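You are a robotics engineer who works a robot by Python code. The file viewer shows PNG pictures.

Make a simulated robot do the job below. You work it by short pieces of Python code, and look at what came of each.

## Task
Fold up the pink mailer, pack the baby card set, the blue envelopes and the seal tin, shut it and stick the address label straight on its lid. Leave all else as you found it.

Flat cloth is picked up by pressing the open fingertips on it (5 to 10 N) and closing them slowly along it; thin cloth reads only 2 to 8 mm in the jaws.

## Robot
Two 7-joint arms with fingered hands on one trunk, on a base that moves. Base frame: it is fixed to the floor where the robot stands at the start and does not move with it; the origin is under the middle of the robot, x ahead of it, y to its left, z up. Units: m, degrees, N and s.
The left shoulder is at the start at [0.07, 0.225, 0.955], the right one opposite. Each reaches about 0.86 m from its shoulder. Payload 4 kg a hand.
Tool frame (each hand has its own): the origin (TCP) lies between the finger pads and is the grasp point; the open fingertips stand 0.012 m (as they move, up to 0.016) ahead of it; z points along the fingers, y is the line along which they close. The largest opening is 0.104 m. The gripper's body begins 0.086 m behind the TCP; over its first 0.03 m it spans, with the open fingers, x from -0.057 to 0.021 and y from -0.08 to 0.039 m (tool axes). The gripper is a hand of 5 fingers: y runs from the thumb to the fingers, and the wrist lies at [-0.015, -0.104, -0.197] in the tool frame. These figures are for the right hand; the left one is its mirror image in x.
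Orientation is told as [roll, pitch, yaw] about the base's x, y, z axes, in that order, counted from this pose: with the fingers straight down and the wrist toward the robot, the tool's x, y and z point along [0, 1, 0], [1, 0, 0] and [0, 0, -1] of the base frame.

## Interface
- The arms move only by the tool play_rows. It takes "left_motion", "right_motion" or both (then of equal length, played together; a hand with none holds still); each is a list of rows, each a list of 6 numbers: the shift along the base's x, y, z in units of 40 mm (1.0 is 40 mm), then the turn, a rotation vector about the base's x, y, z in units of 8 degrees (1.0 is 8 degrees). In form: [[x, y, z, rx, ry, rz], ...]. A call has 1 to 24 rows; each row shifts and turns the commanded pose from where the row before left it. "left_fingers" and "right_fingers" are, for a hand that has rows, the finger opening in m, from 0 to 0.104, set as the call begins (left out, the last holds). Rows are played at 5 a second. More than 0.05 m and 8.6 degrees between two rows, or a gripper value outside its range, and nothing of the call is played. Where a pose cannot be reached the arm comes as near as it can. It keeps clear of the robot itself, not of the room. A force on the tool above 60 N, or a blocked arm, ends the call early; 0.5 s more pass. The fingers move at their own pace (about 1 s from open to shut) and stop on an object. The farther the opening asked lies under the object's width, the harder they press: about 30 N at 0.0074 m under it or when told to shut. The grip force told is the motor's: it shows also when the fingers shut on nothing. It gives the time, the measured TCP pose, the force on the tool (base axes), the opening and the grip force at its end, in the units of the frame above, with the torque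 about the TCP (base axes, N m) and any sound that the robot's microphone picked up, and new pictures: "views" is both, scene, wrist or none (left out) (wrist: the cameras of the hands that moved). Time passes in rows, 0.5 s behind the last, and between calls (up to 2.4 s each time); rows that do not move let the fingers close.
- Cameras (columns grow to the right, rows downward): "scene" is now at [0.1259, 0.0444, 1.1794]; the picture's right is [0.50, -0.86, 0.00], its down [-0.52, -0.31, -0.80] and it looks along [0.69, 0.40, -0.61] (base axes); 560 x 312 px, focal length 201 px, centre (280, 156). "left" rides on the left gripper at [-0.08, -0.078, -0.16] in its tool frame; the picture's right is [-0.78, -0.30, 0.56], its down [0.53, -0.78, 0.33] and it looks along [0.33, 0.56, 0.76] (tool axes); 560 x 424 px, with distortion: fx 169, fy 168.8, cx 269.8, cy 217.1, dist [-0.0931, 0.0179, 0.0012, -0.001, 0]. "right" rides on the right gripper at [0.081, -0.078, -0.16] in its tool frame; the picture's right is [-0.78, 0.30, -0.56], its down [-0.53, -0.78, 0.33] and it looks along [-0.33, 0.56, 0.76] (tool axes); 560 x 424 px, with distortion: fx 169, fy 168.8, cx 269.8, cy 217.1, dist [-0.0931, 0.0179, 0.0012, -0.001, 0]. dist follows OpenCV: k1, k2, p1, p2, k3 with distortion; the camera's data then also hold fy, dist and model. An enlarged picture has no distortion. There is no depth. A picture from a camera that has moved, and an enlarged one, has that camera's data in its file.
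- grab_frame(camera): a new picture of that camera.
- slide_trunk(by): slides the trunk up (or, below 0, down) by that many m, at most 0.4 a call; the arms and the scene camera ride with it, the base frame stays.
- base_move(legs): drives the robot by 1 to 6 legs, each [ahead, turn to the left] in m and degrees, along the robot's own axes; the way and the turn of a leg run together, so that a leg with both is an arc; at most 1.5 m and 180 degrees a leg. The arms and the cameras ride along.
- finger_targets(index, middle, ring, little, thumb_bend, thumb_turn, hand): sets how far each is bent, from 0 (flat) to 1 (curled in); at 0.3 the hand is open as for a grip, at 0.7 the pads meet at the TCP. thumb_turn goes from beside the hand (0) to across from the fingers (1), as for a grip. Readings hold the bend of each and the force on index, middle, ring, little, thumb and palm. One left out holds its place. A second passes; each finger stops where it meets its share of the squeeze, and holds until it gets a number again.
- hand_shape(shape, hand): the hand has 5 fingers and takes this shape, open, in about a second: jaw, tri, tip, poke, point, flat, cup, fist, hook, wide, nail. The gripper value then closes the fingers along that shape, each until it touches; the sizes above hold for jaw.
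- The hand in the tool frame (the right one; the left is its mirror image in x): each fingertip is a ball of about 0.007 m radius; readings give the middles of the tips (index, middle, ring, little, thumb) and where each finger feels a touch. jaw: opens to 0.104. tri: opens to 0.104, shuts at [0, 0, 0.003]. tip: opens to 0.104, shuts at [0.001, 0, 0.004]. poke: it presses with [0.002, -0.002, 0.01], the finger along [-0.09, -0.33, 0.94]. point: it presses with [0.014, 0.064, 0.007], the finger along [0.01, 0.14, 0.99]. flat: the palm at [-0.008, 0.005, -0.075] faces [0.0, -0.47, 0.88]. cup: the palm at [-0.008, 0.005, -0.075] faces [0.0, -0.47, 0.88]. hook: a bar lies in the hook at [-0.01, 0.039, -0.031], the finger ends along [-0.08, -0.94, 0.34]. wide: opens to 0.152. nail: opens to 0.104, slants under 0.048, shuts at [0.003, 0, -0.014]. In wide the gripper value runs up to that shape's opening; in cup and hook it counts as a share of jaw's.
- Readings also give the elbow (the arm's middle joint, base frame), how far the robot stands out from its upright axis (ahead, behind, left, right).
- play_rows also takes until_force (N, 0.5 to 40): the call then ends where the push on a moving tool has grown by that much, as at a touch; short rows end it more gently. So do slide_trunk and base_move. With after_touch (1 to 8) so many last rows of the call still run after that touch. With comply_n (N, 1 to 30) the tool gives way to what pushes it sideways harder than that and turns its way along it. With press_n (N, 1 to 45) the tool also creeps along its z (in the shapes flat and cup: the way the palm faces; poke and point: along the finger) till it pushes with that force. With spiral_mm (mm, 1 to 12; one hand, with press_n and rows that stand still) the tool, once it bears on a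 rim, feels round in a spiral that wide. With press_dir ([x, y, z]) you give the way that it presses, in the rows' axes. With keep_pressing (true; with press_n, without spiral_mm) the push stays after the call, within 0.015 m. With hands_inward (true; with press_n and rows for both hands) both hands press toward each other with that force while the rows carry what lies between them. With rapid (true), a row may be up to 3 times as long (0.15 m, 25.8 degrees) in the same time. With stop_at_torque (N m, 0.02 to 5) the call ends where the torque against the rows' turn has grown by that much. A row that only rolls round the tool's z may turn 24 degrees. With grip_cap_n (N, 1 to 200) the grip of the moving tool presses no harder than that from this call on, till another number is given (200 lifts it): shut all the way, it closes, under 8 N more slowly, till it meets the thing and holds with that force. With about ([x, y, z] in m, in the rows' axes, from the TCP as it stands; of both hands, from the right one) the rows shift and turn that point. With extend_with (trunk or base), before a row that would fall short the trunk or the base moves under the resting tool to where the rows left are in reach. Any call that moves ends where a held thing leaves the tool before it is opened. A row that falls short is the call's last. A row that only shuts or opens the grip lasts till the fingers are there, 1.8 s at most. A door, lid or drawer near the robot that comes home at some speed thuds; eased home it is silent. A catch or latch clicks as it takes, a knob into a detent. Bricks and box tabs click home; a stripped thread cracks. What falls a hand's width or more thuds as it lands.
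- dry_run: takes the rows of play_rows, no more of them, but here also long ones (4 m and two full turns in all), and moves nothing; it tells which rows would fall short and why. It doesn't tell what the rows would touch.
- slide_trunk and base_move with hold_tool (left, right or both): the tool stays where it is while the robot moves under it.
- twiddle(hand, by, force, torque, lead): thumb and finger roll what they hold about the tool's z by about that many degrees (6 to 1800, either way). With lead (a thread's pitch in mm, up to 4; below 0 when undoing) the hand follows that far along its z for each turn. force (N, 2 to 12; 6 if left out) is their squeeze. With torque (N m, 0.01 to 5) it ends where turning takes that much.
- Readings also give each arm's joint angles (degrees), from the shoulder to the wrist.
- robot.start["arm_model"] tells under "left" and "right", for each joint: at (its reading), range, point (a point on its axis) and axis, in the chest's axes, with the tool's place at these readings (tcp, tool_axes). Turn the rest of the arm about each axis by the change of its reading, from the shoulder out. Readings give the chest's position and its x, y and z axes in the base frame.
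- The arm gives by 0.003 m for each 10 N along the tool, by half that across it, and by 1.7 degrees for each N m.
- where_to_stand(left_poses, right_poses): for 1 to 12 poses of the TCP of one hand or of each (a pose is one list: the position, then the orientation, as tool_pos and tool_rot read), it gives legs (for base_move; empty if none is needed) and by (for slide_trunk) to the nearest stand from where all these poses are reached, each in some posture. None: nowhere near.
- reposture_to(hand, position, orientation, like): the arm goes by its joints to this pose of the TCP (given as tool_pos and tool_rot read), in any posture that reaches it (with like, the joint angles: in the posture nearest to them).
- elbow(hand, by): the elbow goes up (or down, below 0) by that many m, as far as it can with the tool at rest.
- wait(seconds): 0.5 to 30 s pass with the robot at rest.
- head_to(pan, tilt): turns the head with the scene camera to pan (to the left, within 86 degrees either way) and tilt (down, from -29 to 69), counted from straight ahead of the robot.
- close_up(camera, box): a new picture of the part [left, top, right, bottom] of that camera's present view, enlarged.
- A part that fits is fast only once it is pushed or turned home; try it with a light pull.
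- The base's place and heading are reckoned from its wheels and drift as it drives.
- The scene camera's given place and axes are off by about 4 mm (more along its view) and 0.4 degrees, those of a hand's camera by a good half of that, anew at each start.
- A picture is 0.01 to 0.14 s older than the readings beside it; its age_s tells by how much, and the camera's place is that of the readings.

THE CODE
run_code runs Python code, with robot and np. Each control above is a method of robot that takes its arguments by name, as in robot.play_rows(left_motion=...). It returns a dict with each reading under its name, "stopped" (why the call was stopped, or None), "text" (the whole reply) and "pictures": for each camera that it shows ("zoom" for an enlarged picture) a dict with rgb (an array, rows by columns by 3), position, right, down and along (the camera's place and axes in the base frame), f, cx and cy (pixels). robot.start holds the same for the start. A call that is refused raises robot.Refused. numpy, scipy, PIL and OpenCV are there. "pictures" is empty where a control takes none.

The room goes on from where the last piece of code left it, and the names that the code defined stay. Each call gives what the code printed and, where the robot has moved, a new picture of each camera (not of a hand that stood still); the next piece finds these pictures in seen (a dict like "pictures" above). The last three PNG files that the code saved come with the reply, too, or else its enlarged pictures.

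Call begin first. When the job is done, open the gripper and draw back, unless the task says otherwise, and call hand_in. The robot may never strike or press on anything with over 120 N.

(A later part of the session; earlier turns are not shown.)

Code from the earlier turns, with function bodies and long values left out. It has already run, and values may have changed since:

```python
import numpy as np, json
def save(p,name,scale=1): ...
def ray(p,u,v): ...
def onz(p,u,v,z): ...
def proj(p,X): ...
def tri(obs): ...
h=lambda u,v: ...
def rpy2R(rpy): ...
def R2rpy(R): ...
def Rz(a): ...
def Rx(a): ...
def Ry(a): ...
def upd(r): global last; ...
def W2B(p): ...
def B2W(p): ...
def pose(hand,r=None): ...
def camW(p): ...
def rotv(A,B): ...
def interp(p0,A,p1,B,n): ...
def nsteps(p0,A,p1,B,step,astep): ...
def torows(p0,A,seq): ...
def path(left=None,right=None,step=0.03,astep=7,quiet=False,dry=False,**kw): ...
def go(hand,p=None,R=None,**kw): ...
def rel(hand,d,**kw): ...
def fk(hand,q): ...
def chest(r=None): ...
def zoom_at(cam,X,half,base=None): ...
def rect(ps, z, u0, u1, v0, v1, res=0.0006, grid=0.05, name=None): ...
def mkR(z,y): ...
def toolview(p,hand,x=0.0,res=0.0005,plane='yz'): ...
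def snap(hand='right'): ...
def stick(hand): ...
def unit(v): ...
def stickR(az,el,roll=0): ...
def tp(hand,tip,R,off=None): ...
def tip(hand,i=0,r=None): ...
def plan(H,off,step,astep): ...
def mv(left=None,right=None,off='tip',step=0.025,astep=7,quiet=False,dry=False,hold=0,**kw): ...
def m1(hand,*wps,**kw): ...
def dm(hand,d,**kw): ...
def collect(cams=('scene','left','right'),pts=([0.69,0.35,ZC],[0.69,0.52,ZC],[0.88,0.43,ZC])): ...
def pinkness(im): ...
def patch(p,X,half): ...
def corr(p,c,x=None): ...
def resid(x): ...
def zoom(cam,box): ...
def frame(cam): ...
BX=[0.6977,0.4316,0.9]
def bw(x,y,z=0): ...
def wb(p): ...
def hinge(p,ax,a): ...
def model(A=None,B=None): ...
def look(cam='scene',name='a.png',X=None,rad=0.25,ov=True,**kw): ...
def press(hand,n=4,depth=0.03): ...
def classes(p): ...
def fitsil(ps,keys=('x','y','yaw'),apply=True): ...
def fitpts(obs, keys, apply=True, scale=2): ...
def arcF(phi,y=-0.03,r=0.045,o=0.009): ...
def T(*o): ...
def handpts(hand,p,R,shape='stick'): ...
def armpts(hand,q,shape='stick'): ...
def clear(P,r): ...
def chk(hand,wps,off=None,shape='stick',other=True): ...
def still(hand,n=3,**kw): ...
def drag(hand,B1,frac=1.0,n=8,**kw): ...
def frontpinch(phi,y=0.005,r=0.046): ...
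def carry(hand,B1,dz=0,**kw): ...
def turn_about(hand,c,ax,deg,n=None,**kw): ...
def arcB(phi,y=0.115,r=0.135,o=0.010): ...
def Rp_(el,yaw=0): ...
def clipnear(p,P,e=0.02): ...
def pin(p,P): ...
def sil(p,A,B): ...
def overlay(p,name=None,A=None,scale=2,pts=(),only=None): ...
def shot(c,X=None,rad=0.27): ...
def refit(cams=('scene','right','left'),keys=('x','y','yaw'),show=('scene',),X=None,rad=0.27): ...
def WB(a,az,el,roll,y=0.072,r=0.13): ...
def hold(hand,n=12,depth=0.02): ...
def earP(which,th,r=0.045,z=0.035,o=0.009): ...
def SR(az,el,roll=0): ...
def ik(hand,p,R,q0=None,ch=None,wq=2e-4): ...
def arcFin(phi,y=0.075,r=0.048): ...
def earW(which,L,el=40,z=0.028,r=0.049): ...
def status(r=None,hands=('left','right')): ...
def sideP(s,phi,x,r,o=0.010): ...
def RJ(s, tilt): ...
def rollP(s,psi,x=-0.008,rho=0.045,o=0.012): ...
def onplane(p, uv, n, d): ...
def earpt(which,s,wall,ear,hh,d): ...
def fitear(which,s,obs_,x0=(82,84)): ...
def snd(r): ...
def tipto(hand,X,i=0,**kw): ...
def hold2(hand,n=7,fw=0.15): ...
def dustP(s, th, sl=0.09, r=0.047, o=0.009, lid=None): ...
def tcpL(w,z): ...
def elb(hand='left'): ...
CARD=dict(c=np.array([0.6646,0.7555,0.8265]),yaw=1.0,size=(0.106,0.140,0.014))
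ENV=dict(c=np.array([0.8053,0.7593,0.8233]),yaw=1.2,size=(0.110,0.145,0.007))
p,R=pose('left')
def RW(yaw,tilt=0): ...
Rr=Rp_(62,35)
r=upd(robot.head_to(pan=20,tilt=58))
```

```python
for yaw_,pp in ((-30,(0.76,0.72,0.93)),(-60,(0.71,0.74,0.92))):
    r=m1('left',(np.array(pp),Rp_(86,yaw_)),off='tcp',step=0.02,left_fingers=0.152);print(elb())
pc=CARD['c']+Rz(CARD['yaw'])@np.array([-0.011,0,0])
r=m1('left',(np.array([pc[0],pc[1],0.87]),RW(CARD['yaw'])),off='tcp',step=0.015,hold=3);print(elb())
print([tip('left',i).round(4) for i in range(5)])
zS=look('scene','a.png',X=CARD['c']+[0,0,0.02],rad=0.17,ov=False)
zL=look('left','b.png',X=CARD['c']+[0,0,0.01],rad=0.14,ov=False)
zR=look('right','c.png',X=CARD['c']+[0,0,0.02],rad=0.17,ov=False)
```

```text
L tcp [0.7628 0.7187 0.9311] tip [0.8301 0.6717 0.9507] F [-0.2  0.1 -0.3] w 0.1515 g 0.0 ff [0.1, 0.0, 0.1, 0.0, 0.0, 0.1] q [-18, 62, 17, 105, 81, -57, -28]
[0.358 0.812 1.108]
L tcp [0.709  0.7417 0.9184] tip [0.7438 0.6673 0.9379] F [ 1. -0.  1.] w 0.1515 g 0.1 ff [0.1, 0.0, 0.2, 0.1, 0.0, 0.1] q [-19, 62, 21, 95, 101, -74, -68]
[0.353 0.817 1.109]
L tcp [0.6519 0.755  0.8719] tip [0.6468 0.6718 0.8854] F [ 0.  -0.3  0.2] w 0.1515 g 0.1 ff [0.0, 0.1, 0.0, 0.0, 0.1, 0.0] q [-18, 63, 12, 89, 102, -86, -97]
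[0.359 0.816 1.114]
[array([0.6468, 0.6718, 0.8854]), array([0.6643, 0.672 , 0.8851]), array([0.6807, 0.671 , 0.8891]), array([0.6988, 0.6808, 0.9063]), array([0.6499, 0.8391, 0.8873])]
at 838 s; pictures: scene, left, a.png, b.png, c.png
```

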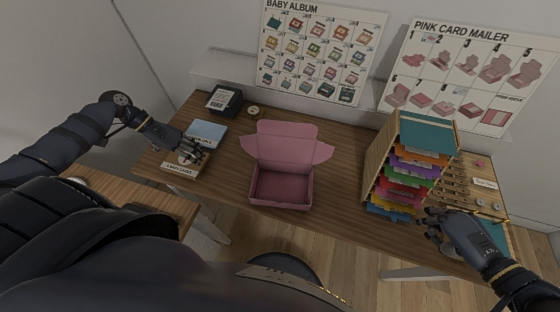

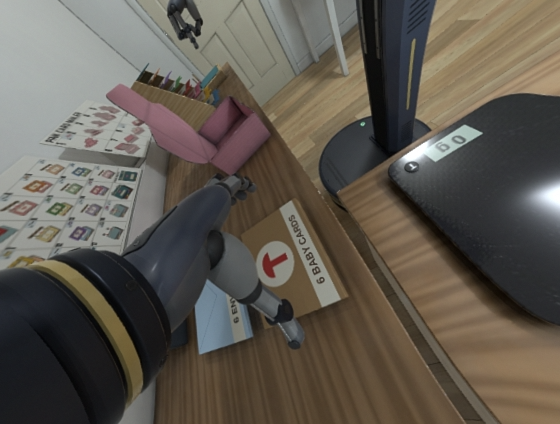

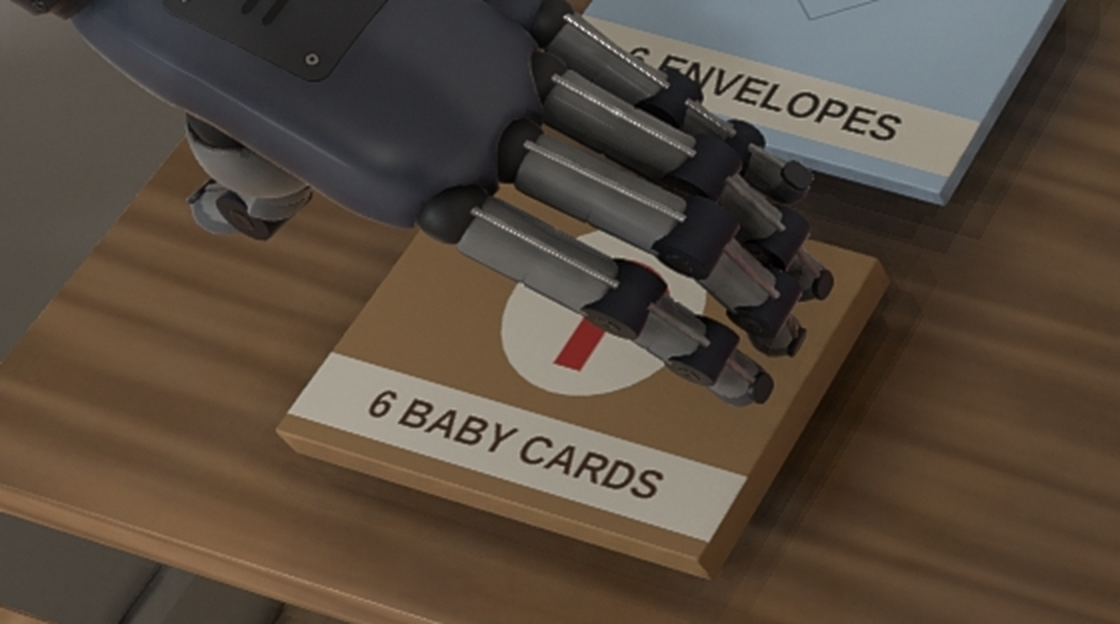

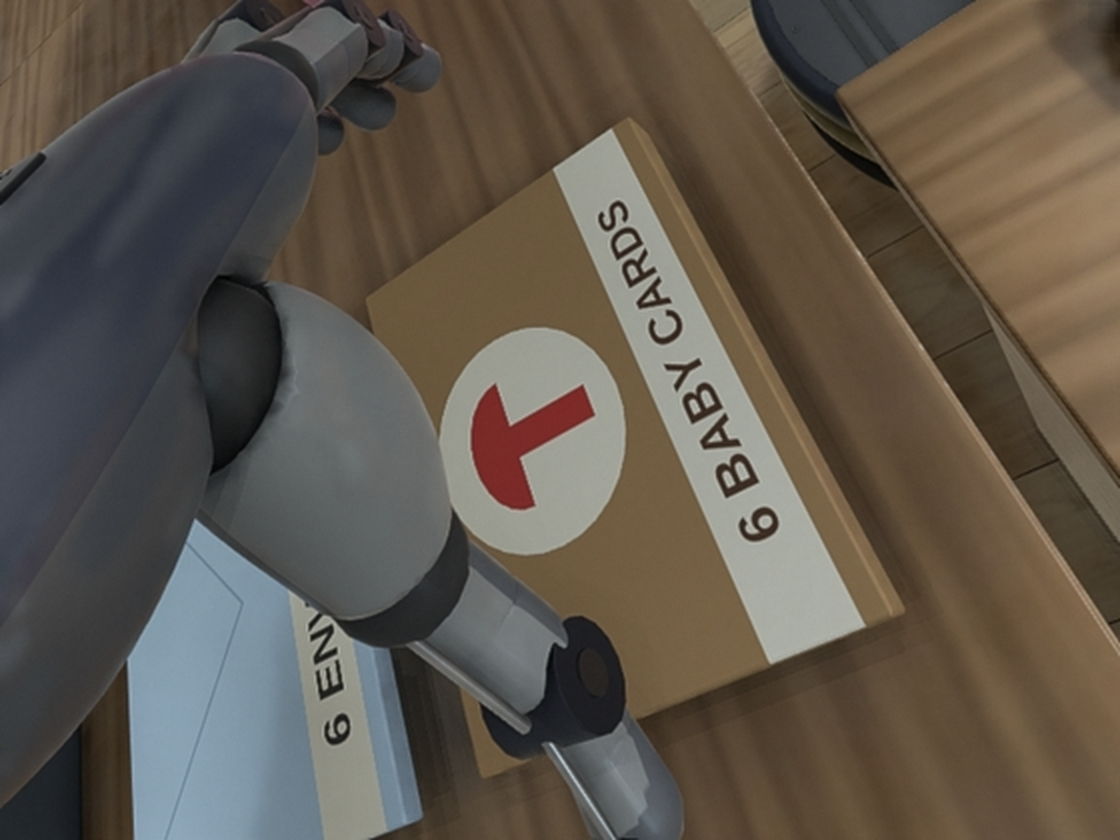

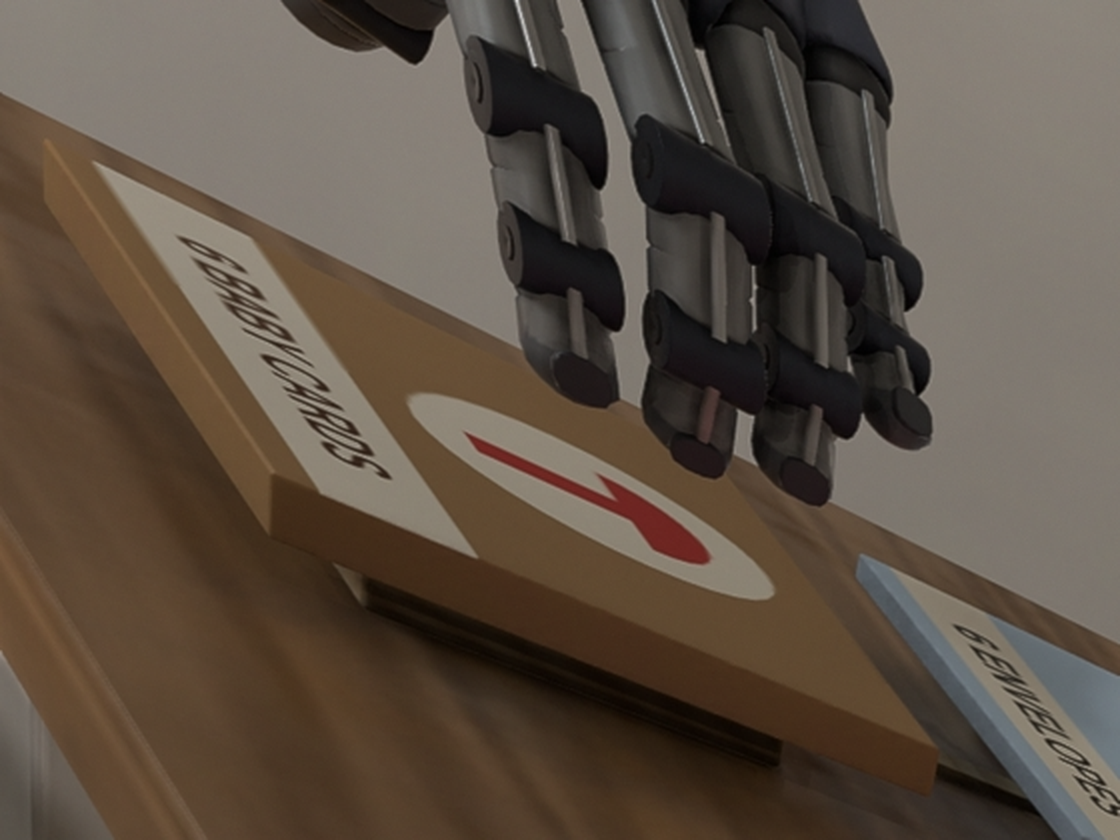

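```python
for k,o in {'fr':((zL,628,118),(zS,700,565),(zR,274,473)),'fl':((zL,893,613),(zS,276,431),(zR,47,139)),'br':((zL,366,300),(zS,876,257),(zR,936,746))}.items():
    print(k,*T(*o))
Cc=np.array([onz(zL,*h(*uv),0.8335) for uv in [(628,118),(893,613),(483,778),(366,300)]]);print(Cc.round(4),Cc.mean(0).round(4))
CARD['c'][:2]=Cc.mean(0)[:2]
e=(Cc[1]-Cc[0])+(Cc[2]-Cc[3]);CARD['yaw']=np.degrees(np.arctan2(-e[0],e[1]));print(CARD)
pc=CARD['c']+Rz(CARD['yaw'])@np.array([-0.008,0,0])
r=m1('left',(np.array([pc[0],pc[1],0.84]),RW(CARD['yaw'])),off='tcp',step=0.008,hold=2)
r=m1('left',(np.array([pc[0],pc[1],0.820]),RW(CARD['yaw'])),off='tcp',step=0.004,hold=2,until_force=3)
print([tip('left',i).round(4) for i in range(5)])
r=still('left',8,left_fingers=0.12,grip_cap_n=10)
print([tip('left',i).round(4) for i in range(5)],r.get('left_touch'),r['left_fingertips'])
zS=look('scene','a.png',X=CARD['c']+[0,0,0.02],rad=0.17,ov=False)
zL=look('left','b.png',X=CARD['c']+[0,0,0.01],rad=0.14,ov=False)
zR=look('right','c.png',X=CARD['c']+[0,0,0.02],rad=0.17,ov=False)
```

```text
fr [0.6135 0.6864 0.8312] [0.0011, 0.0015, 0.001]
fl [0.6105 0.8257 0.8322] [0.0006, 0.0005, 0.0003]
br [0.7206 0.6897 0.8323] [0.0004, 0.0007, 0.0007]
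[[0.614  0.6887 0.8335]
 [0.6109 0.8258 0.8335]
 [0.7166 0.8283 0.8335]
 [0.7198 0.6909 0.8335]] [0.6653 0.7584 0.8335]
{'c': array([0.6653, 0.7584, 0.8265]), 'yaw': np.float64(1.3316785769364736), 'size': (0.106, 0.14, 0.014)}
L tcp [0.6581 0.7579 0.8382] tip [0.6528 0.6748 0.8517] F [ 0.2  0.4 -0. ] w 0.1515 g 0.1 ff [0.0, 0.0, 0.1, 0.0, 0.0, 0.1] q [-13, 61, 6, 84, 99, -85, -100]
L tcp [0.6553 0.7576 0.8221] tip [0.6508 0.6745 0.836 ] F [-0.  -0.1 -0.3] w 0.1515 g 0.2 ff [0.1, 0.0, 0.0, 0.1, 0.0, 0.0] q [-11, 59, 4, 82, 98, -85, -102]
[array([0.6508, 0.6745, 0.836 ]), array([0.6683, 0.6748, 0.8355]), array([0.6848, 0.6739, 0.8394]), array([0.703 , 0.6839, 0.8565]), array([0.6528, 0.8418, 0.8373])]
L tcp [0.6579 0.7583 0.823 ] tip [0.653  0.6825 0.8312] F [-0.1  0.2  3. ] w 0.1357 g 9.8 ff [5.5, 3.5, 1.5, 0.1, 11.6, 0.0] q [-11, 60, 4, 82, 98, -85, -102]
[array([0.653 , 0.6825, 0.8312]), array([0.6708, 0.6832, 0.8285]), array([0.6876, 0.6823, 0.8324]), array([0.7018, 0.6928, 0.8476]), array([0.6548, 0.8341, 0.8316])] [[-0.0066, 0.0705, -0.0093], [0.0105, 0.07, -0.0062], [0.0272, 0.0701, -0.0092], None, [0.0, -0.0698, -0.0071]] [[-0.0067, 0.0756, -0.0086], [0.0111, 0.0753, -0.0059], [0.0278, 0.0766, -0.0099], [0.0422, 0.0664, -0.0251], [-0.0012, -0.0759, -0.0082]]
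at 844 s; pictures: scene, left, a.png, b.png, c.png
```

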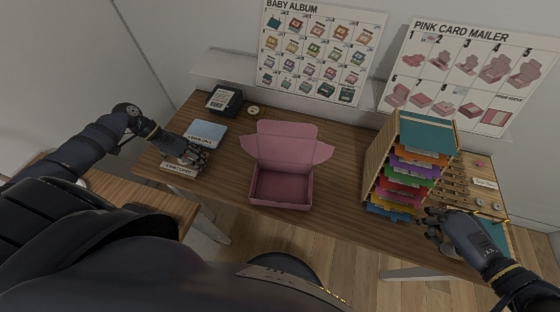

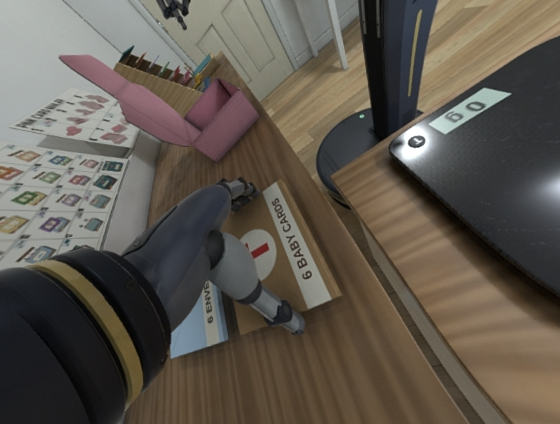

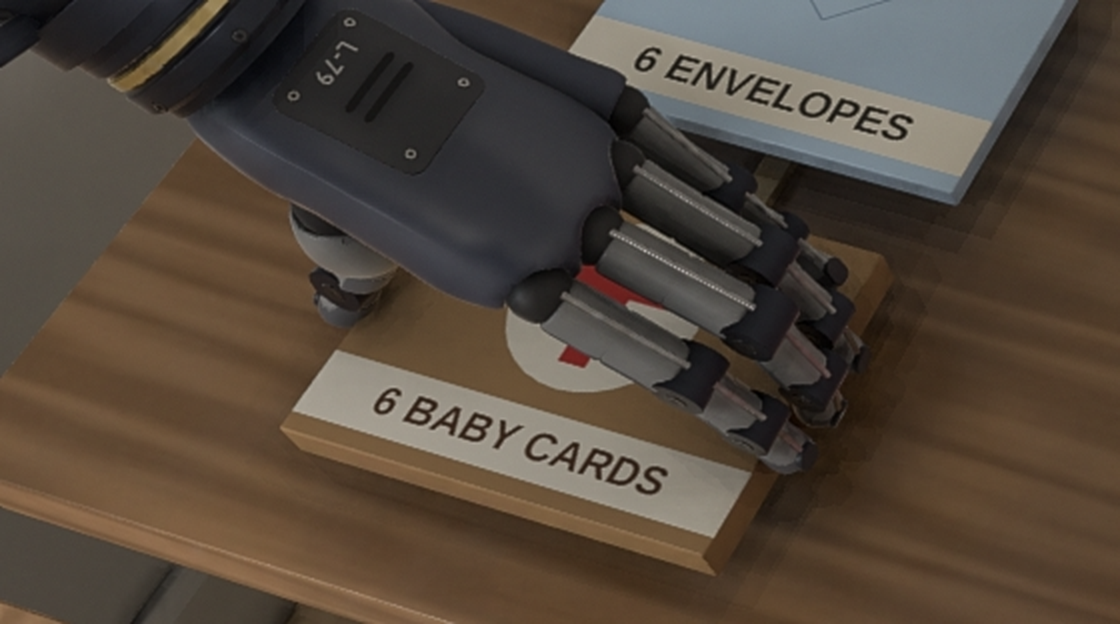

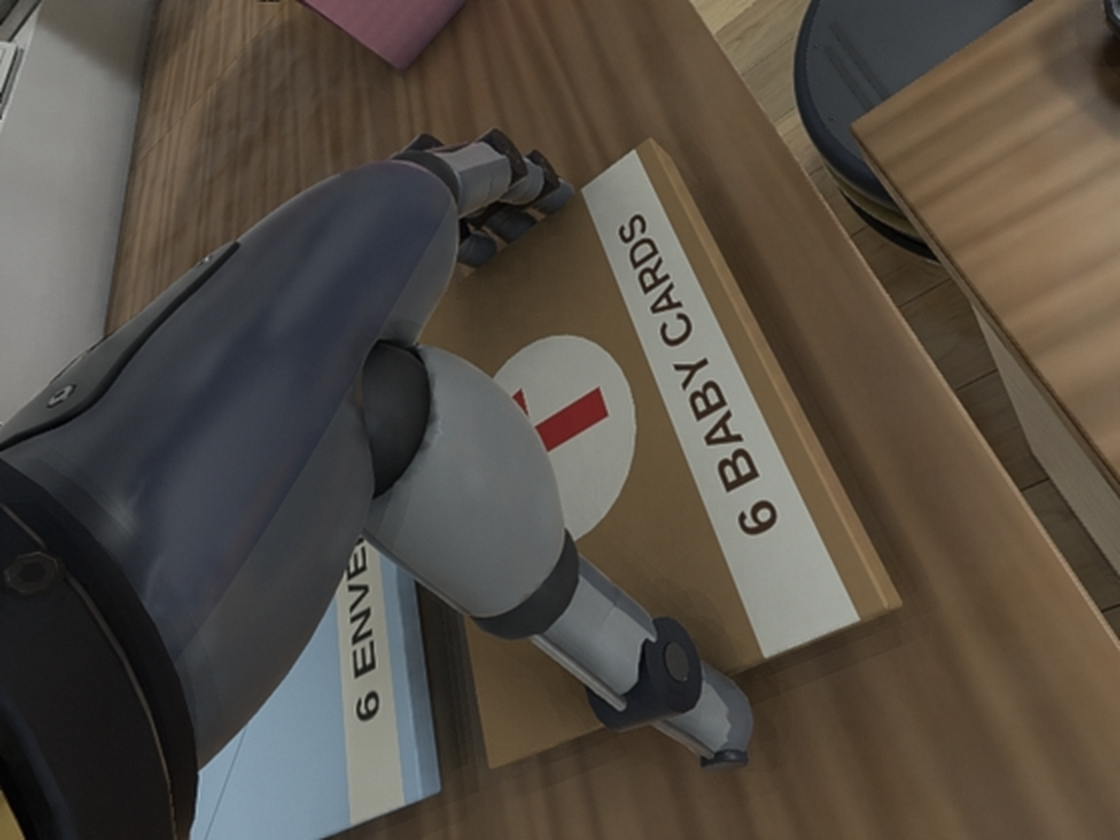

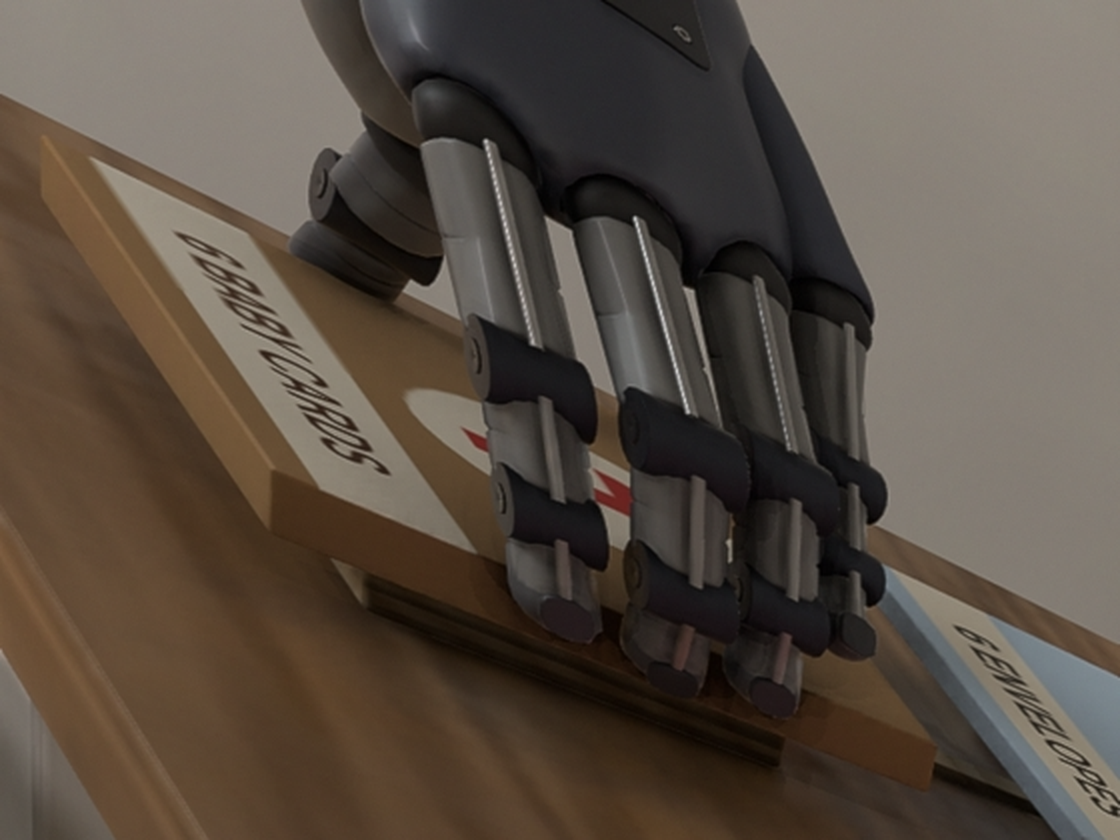

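```python
r=dm('left',[0,0,0.012],step=0.002,hold=3,grip_cap_n=12,left_fingers=0.12)
print(r['left_touch'],r['left_mean force'])
zR=look('right','c.png',X=CARD['c']+[0,0,0.02],rad=0.17,ov=False)
zL=look('left','b.png',X=CARD['c']+[0,0,0.01],rad=0.14,ov=False)
```

```text
L tcp [0.6566 0.7573 0.8371] tip [0.6514 0.6952 0.8367] F [-0.2 -1.8  5.3] w 0.1176 g 2.5 ff [1.3, 0.4, 0.0, 0.0, 3.1, 0.1] q [-12, 61, 5, 84, 100, -84, -100]
[[-0.0059, 0.0561, -0.0019], [0.0107, 0.0576, 0.0005], None, None, [-0.0009, -0.0642, 0.0057]] [-1.23, -1.3, 5.34]
at 846 s; pictures: scene, left, c.png, b.png
```

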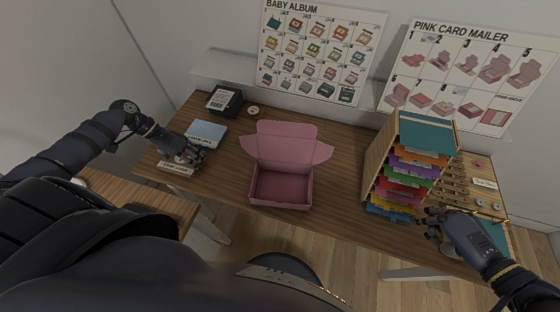

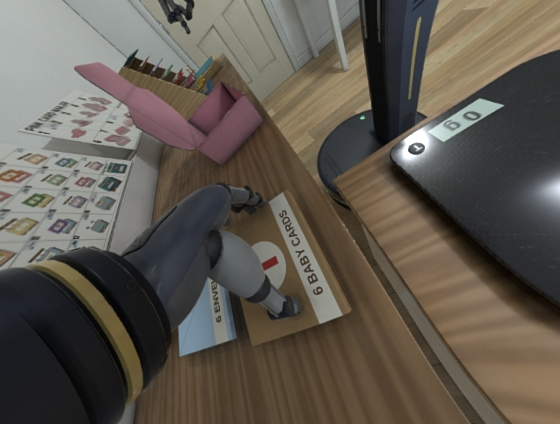

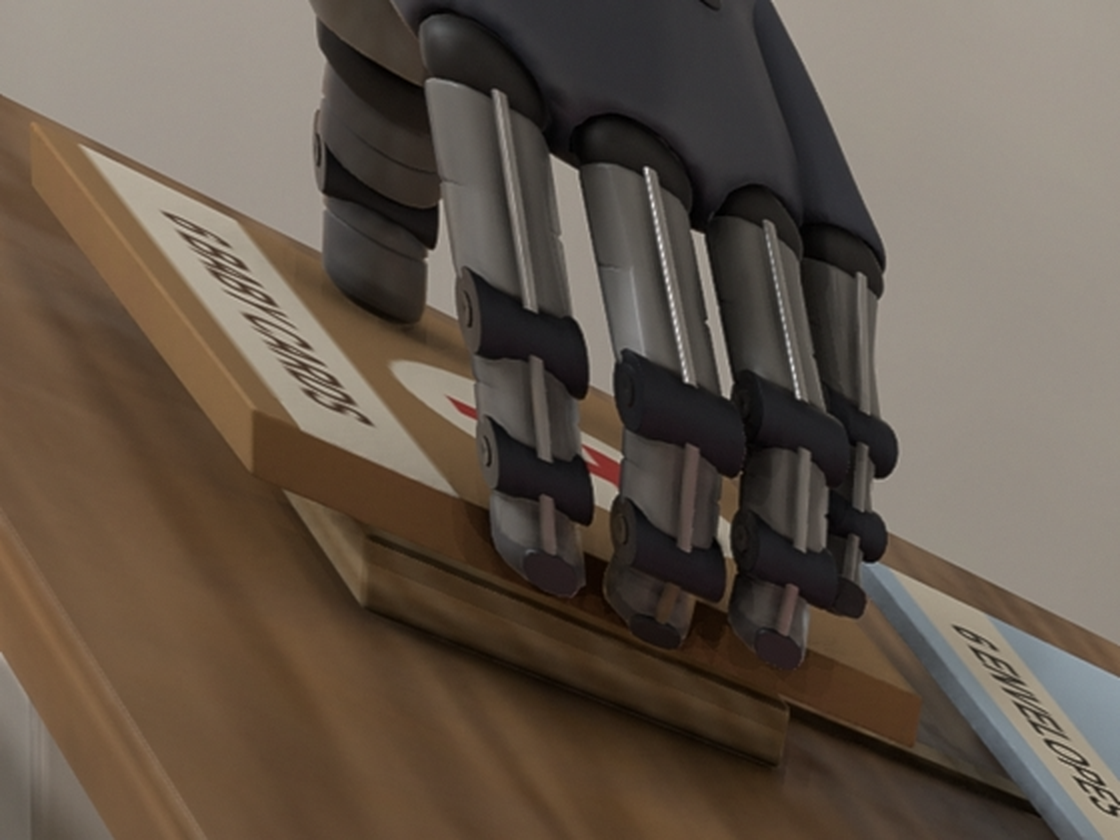

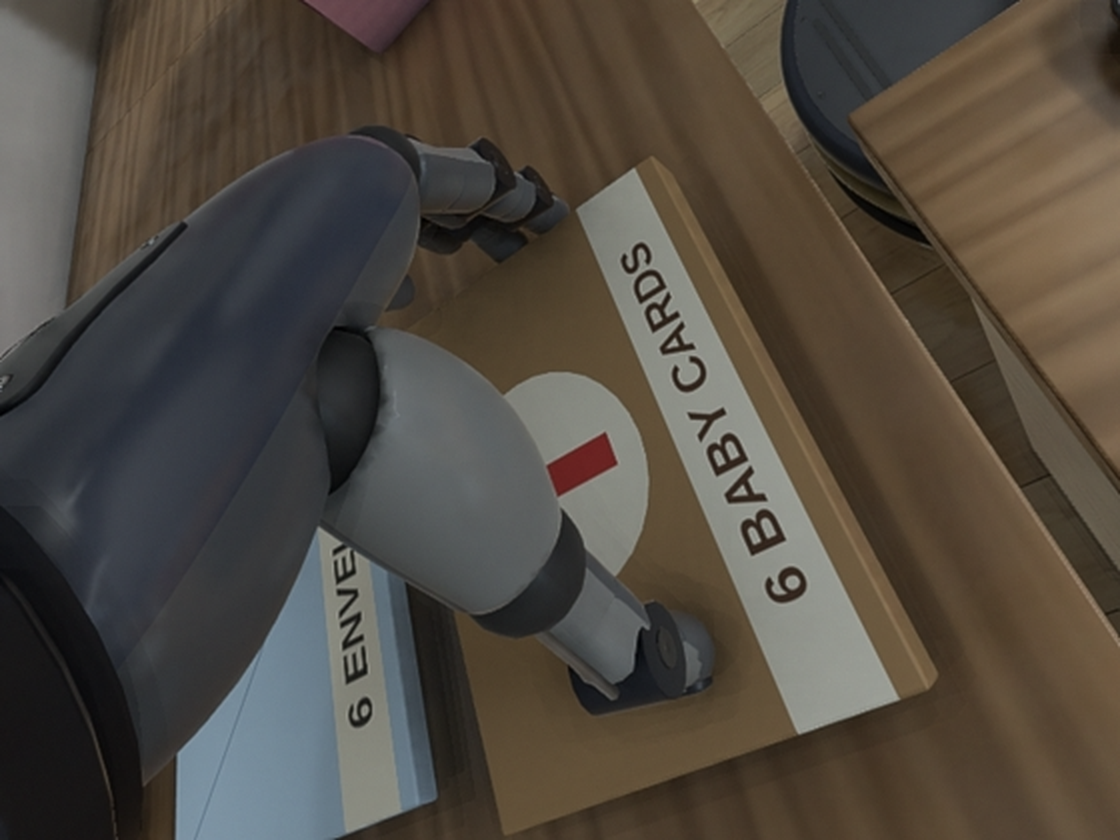

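```python
r=dm('left',[0,-0.004,0.010],step=0.002,hold=2)
r=dm('left',[0,0,0.03],step=0.005,hold=2,left_fingers=0.14)
zR=look('right','c.png',X=CARD['c']+[0,0,0.02],rad=0.17,ov=False)
zL=look('left','b.png',X=CARD['c']+[0,0.01,0.02],rad=0.15,ov=False)
zS=look('scene','a.png',X=CARD['c']+[0,0,0.02],rad=0.17,ov=False)
print(r['left_fingertips'])
```

```text
L tcp [0.6562 0.7571 0.8369] tip [0.652  0.6901 0.8393] F [-0.6  0.3 -0.3] w 0.1168 g 0.0 ff [0.1, 0.0, 0.0, 0.0, 0.3, 0.0] q [-13, 61, 5, 84, 100, -84, -100]
  >> stopped in row 4 (left hand): the held thing left the tool; the commanded pose is now the measured one ['stopped in row 4 (left hand): the held thing left the tool; the commanded pose is now the measured one']
L tcp [0.658  0.7572 0.8671] tip [0.6533 0.6803 0.8764] F [0.  0.  0.2] w 0.1391 g 0.0 ff [0.0, 0.0, 0.0, 0.0, 0.0, 0.0] q [-15, 64, 9, 87, 102, -86, -97]
[[-0.0067, 0.0768, -0.0091], [0.0105, 0.0773, -0.0079], [0.0272, 0.0772, -0.0115], [0.043, 0.0729, -0.0318], [-0.0001, -0.0768, -0.0087]]
at 849 s; pictures: scene, left, c.png, b.png, a.png
```

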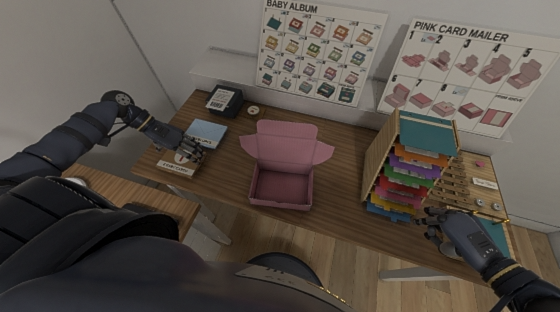

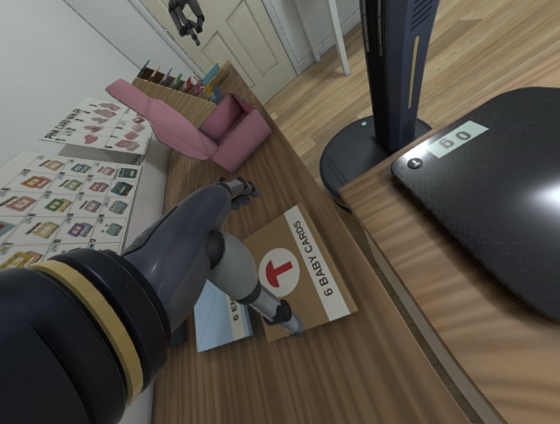

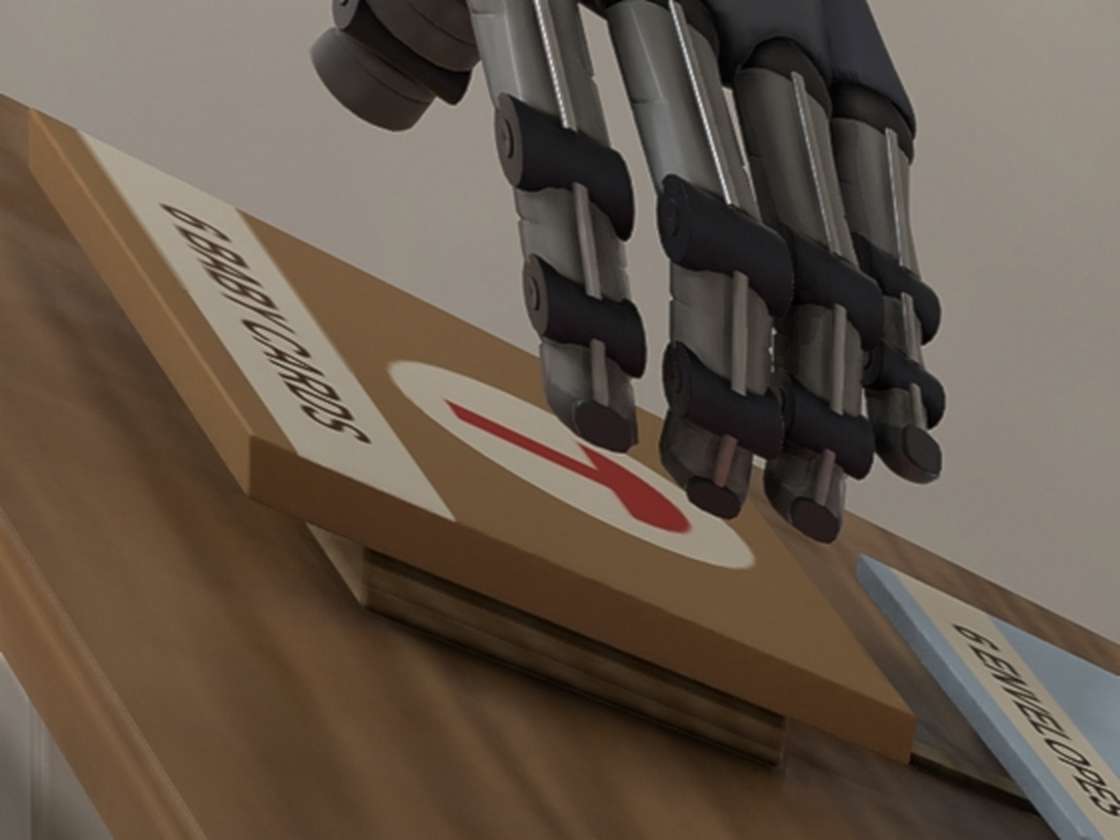

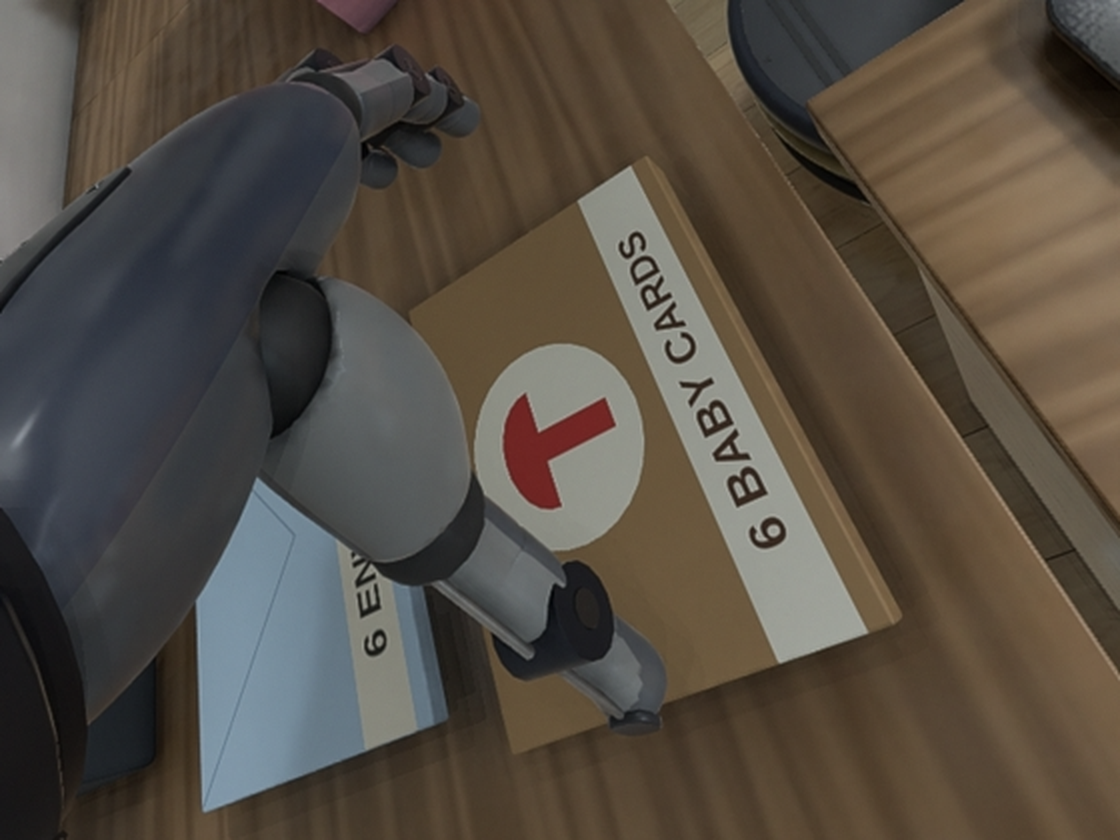

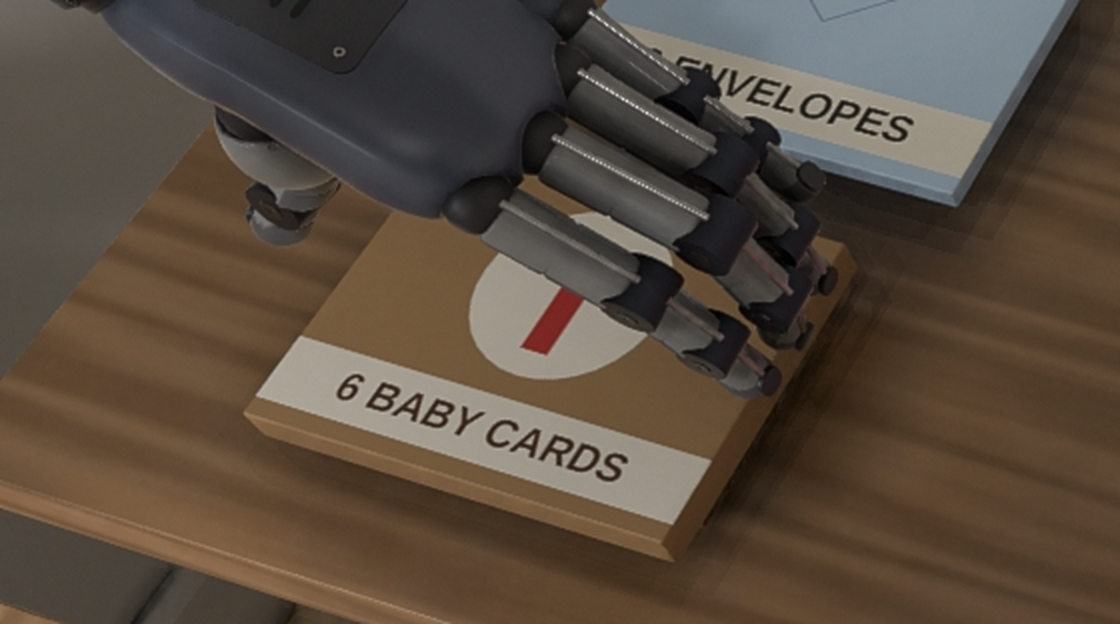

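```python
def toolplane(pic,uv,xt,hand='left'):
    p,R=pose(hand);o,d=ray(pic,*h(*uv));o=R.T@(o-p);d=R.T@d
    return o+d*(xt-o[0])/d[0]
print('IP',toolplane(zL,(588,607),-0.0095).round(4),'thumb MCP?',toolplane(zL,(455,545),-0.005).round(4))
print('index PIP',toolplane(zL,(405,65),-0.0165).round(4),'DIP',toolplane(zL,(446,82),-0.0150).round(4))
Cc=np.array([onz(zL,*h(*uv),0.8325) for uv in [(643,156),(893,625),(514,754),(410,313)]]);print(Cc.round(4),Cc.mean(0).round(4))
r=dm('left',[0,0,0.02],step=0.01)
for tb,fb in ((0.0,0.14),(0.1,0.12),(0.2,0.10),(0.25,0.05)):
    r=upd(robot.finger_targets(hand='left',thumb_bend=tb,index=fb,middle=fb+0.02,ring=fb-0.01,little=0.0))
    r=upd(robot.wait(seconds=0.5))
    ft=np.array(r['left_fingertips']);print(tb,fb,r['left_bend'],ft[[0,1,4]].round(4).tolist(),'span',np.linalg.norm(ft[1,1:]-ft[4,1:]).round(4))
    if tb==0.2:
        p,R=pose('left');z2=look('left','a.png',X=p-R[:,2]*0.02,rad=0.16,ov=False)
```

```text
IP [-0.0095 -0.0667 -0.0291] thumb MCP? [-0.005  -0.0535 -0.0568]
index PIP [-0.0165  0.0626 -0.0461] DIP [-0.015   0.0734 -0.0236]
[[0.6141 0.7039 0.8325]
 [0.6111 0.8431 0.8325]
 [0.7167 0.8449 0.8325]
 [0.7195 0.707  0.8325]] [0.6654 0.7747 0.8325]
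L tcp [0.6563 0.7575 0.8858] tip [0.6517 0.6805 0.8951] F [ 0.8  1.  -0.5] w 0.1391 g 0.1 ff [0.1, 0.1, 0.0, 0.0, 0.1, 0.1] q [-17, 65, 13, 90, 103, -87, -96]
0.0 0.14 [0.16, 0.19, 0.14, 0.0, 0.0, 1.0] [[-0.0091, 0.0777, -0.0084], [0.0112, 0.0782, -0.0014], [0.0198, -0.0745, -0.009]] span 0.1529
0.1 0.12 [0.11, 0.14, 0.11, 0.0, 0.12, 1.0] [[-0.009, 0.0839, -0.0114], [0.0102, 0.0859, -0.0025], [0.0199, -0.0718, -0.0068]] span 0.1578
0.2 0.1 [0.09, 0.12, 0.09, 0.0, 0.28, 1.0] [[-0.01, 0.0858, -0.0134], [0.012, 0.0888, -0.0059], [0.02, -0.0641, -0.0045]] span 0.1529
0.25 0.05 [0.05, 0.07, 0.01, 0.0, 0.27, 1.0] [[-0.011, 0.0908, -0.0188], [0.0108, 0.0966, -0.011], [0.0192, -0.0601, -0.0014]] span 0.157
at 857 s; pictures: scene, left, a.png
```

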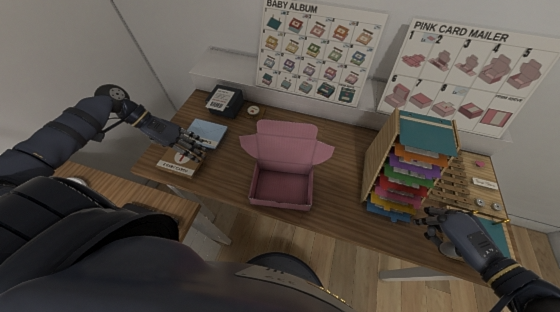

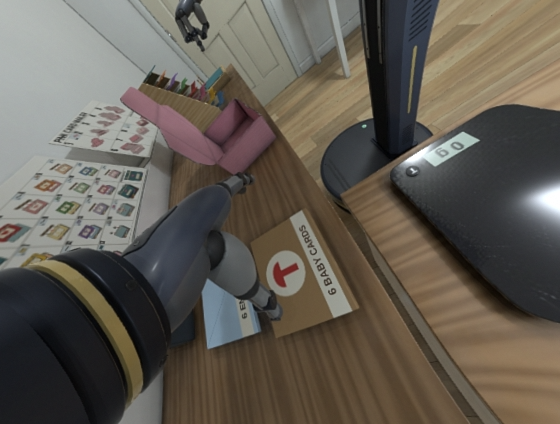

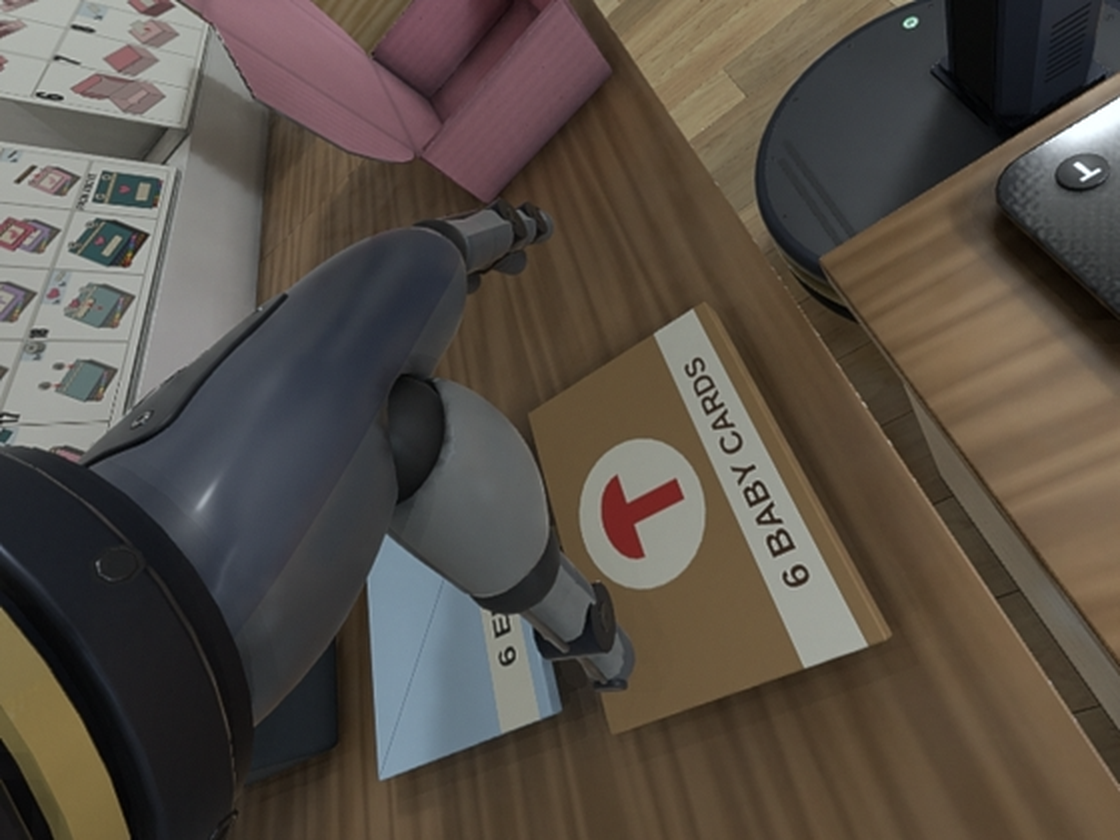

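```python
r=upd(robot.hand_shape(shape='wide',hand='left'))
CARD['c'][:2]=Cc.mean(0)[:2]
e=(Cc[1]-Cc[0])+(Cc[2]-Cc[3]);CARD['yaw']=np.degrees(np.arctan2(-e[0],e[1]));print(CARD)
pc=CARD['c']+Rz(CARD['yaw'])@np.array([-0.005,0.001,0])
r=m1('left',(np.array([pc[0],pc[1],0.84]),RW(CARD['yaw'])),off='tcp',step=0.008,hold=2,left_fingers=0.152)
r=m1('left',(np.array([pc[0],pc[1],0.814]),RW(CARD['yaw'])),off='tcp',step=0.004,hold=2,until_force=3)
print([tip('left',i).round(4) for i in range(5)])
r=still('left',10,left_fingers=0.13,grip_cap_n=8)
print([tip('left',i).round(4) for i in range(5)],r.get('left_touch'),r['left_fingertips'])
r=dm('left',[0,0,0.012],step=0.002,hold=3)
print([tip('left',i).round(4) for i in range(5)],r.get('left_touch'),r['left_fingertips'],r['left_mean force'])
zL=look('left','b.png',X=CARD['c']+[0,0,0.01],rad=0.14,ov=False)
zR=look('right','c.png',X=CARD['c']+[0,0,0.02],rad=0.17,ov=False)
```

```text
{'c': array([0.6654, 0.7747, 0.8265]), 'yaw': np.float64(1.1868540369235383), 'size': (0.106, 0.14, 0.014)}
L tcp [0.6618 0.7738 0.8391] tip [0.6561 0.6914 0.8523] F [ 0.4  0.4 -0.2] w 0.1518 g 0.0 ff [0.0, 0.0, 0.0, 0.0, 0.0, 0.0] q [-10, 62, 5, 80, 100, -87, -103]
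L tcp [0.6593 0.7773 0.8146] tip [0.6556 0.6941 0.8281] F [-0.3 -0.4 -0.1] w 0.1517 g 0.2 ff [0.1, 0.0, 0.1, 0.0, 0.1, 0.1] q [-8, 60, 3, 77, 98, -86, -106]
[array([0.6556, 0.6941, 0.8281]), array([0.6723, 0.6937, 0.8276]), array([0.6877, 0.6934, 0.8315]), array([0.7071, 0.7017, 0.8513]), array([0.6567, 0.8604, 0.8304])]
L tcp [0.6597 0.7767 0.8163] tip [0.6552 0.6981 0.8282] F [ 0.  -0.7  2.5] w 0.1451 g 5.3 ff [3.3, 0.6, 0.4, 0.1, 3.0, 0.1] q [-8, 60, 2, 76, 98, -86, -106]
[array([0.6552, 0.6981, 0.8282]), array([0.6726, 0.6967, 0.8268]), array([0.69  , 0.6982, 0.8305]), array([0.7047, 0.7077, 0.8448]), array([0.658 , 0.8583, 0.8282])] [[-0.0059, 0.0731, -0.0158], [0.0115, 0.0729, -0.0105], [0.0279, 0.0727, -0.0157], None, [0.0006, -0.067, -0.0147]] [[-0.0064, 0.0785, -0.0118], [0.0109, 0.0803, -0.0104], [0.0284, 0.0793, -0.0141], [0.0433, 0.0701, -0.0285], [0.0003, -0.0816, -0.012]]
L tcp [0.66   0.7763 0.8288] tip [0.6556 0.7052 0.8349] F [-0.1 -1.1  2.2] w 0.1333 g 7.6 ff [2.7, 0.8, 0.1, 0.0, 3.0, 0.0] q [-9, 61, 4, 79, 99, -86, -104]
[array([0.6556, 0.7052, 0.8349]), array([0.6729, 0.7038, 0.8332]), array([0.69  , 0.6994, 0.8415]), array([0.7028, 0.7147, 0.8521]), array([0.659 , 0.8466, 0.8342])] [[-0.0061, 0.0659, -0.0103], [0.0112, 0.0671, -0.005], None, None, [-0.0004, -0.0693, 0.0009]] [[-0.006, 0.071, -0.0062], [0.0113, 0.0728, -0.0045], [0.0282, 0.0775, -0.0129], [0.0414, 0.0625, -0.0235], [0.0006, -0.0703, -0.0053]] [-0.78, -0.83, 2.22]
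at 866 s; pictures: scene, left, b.png, c.png
```

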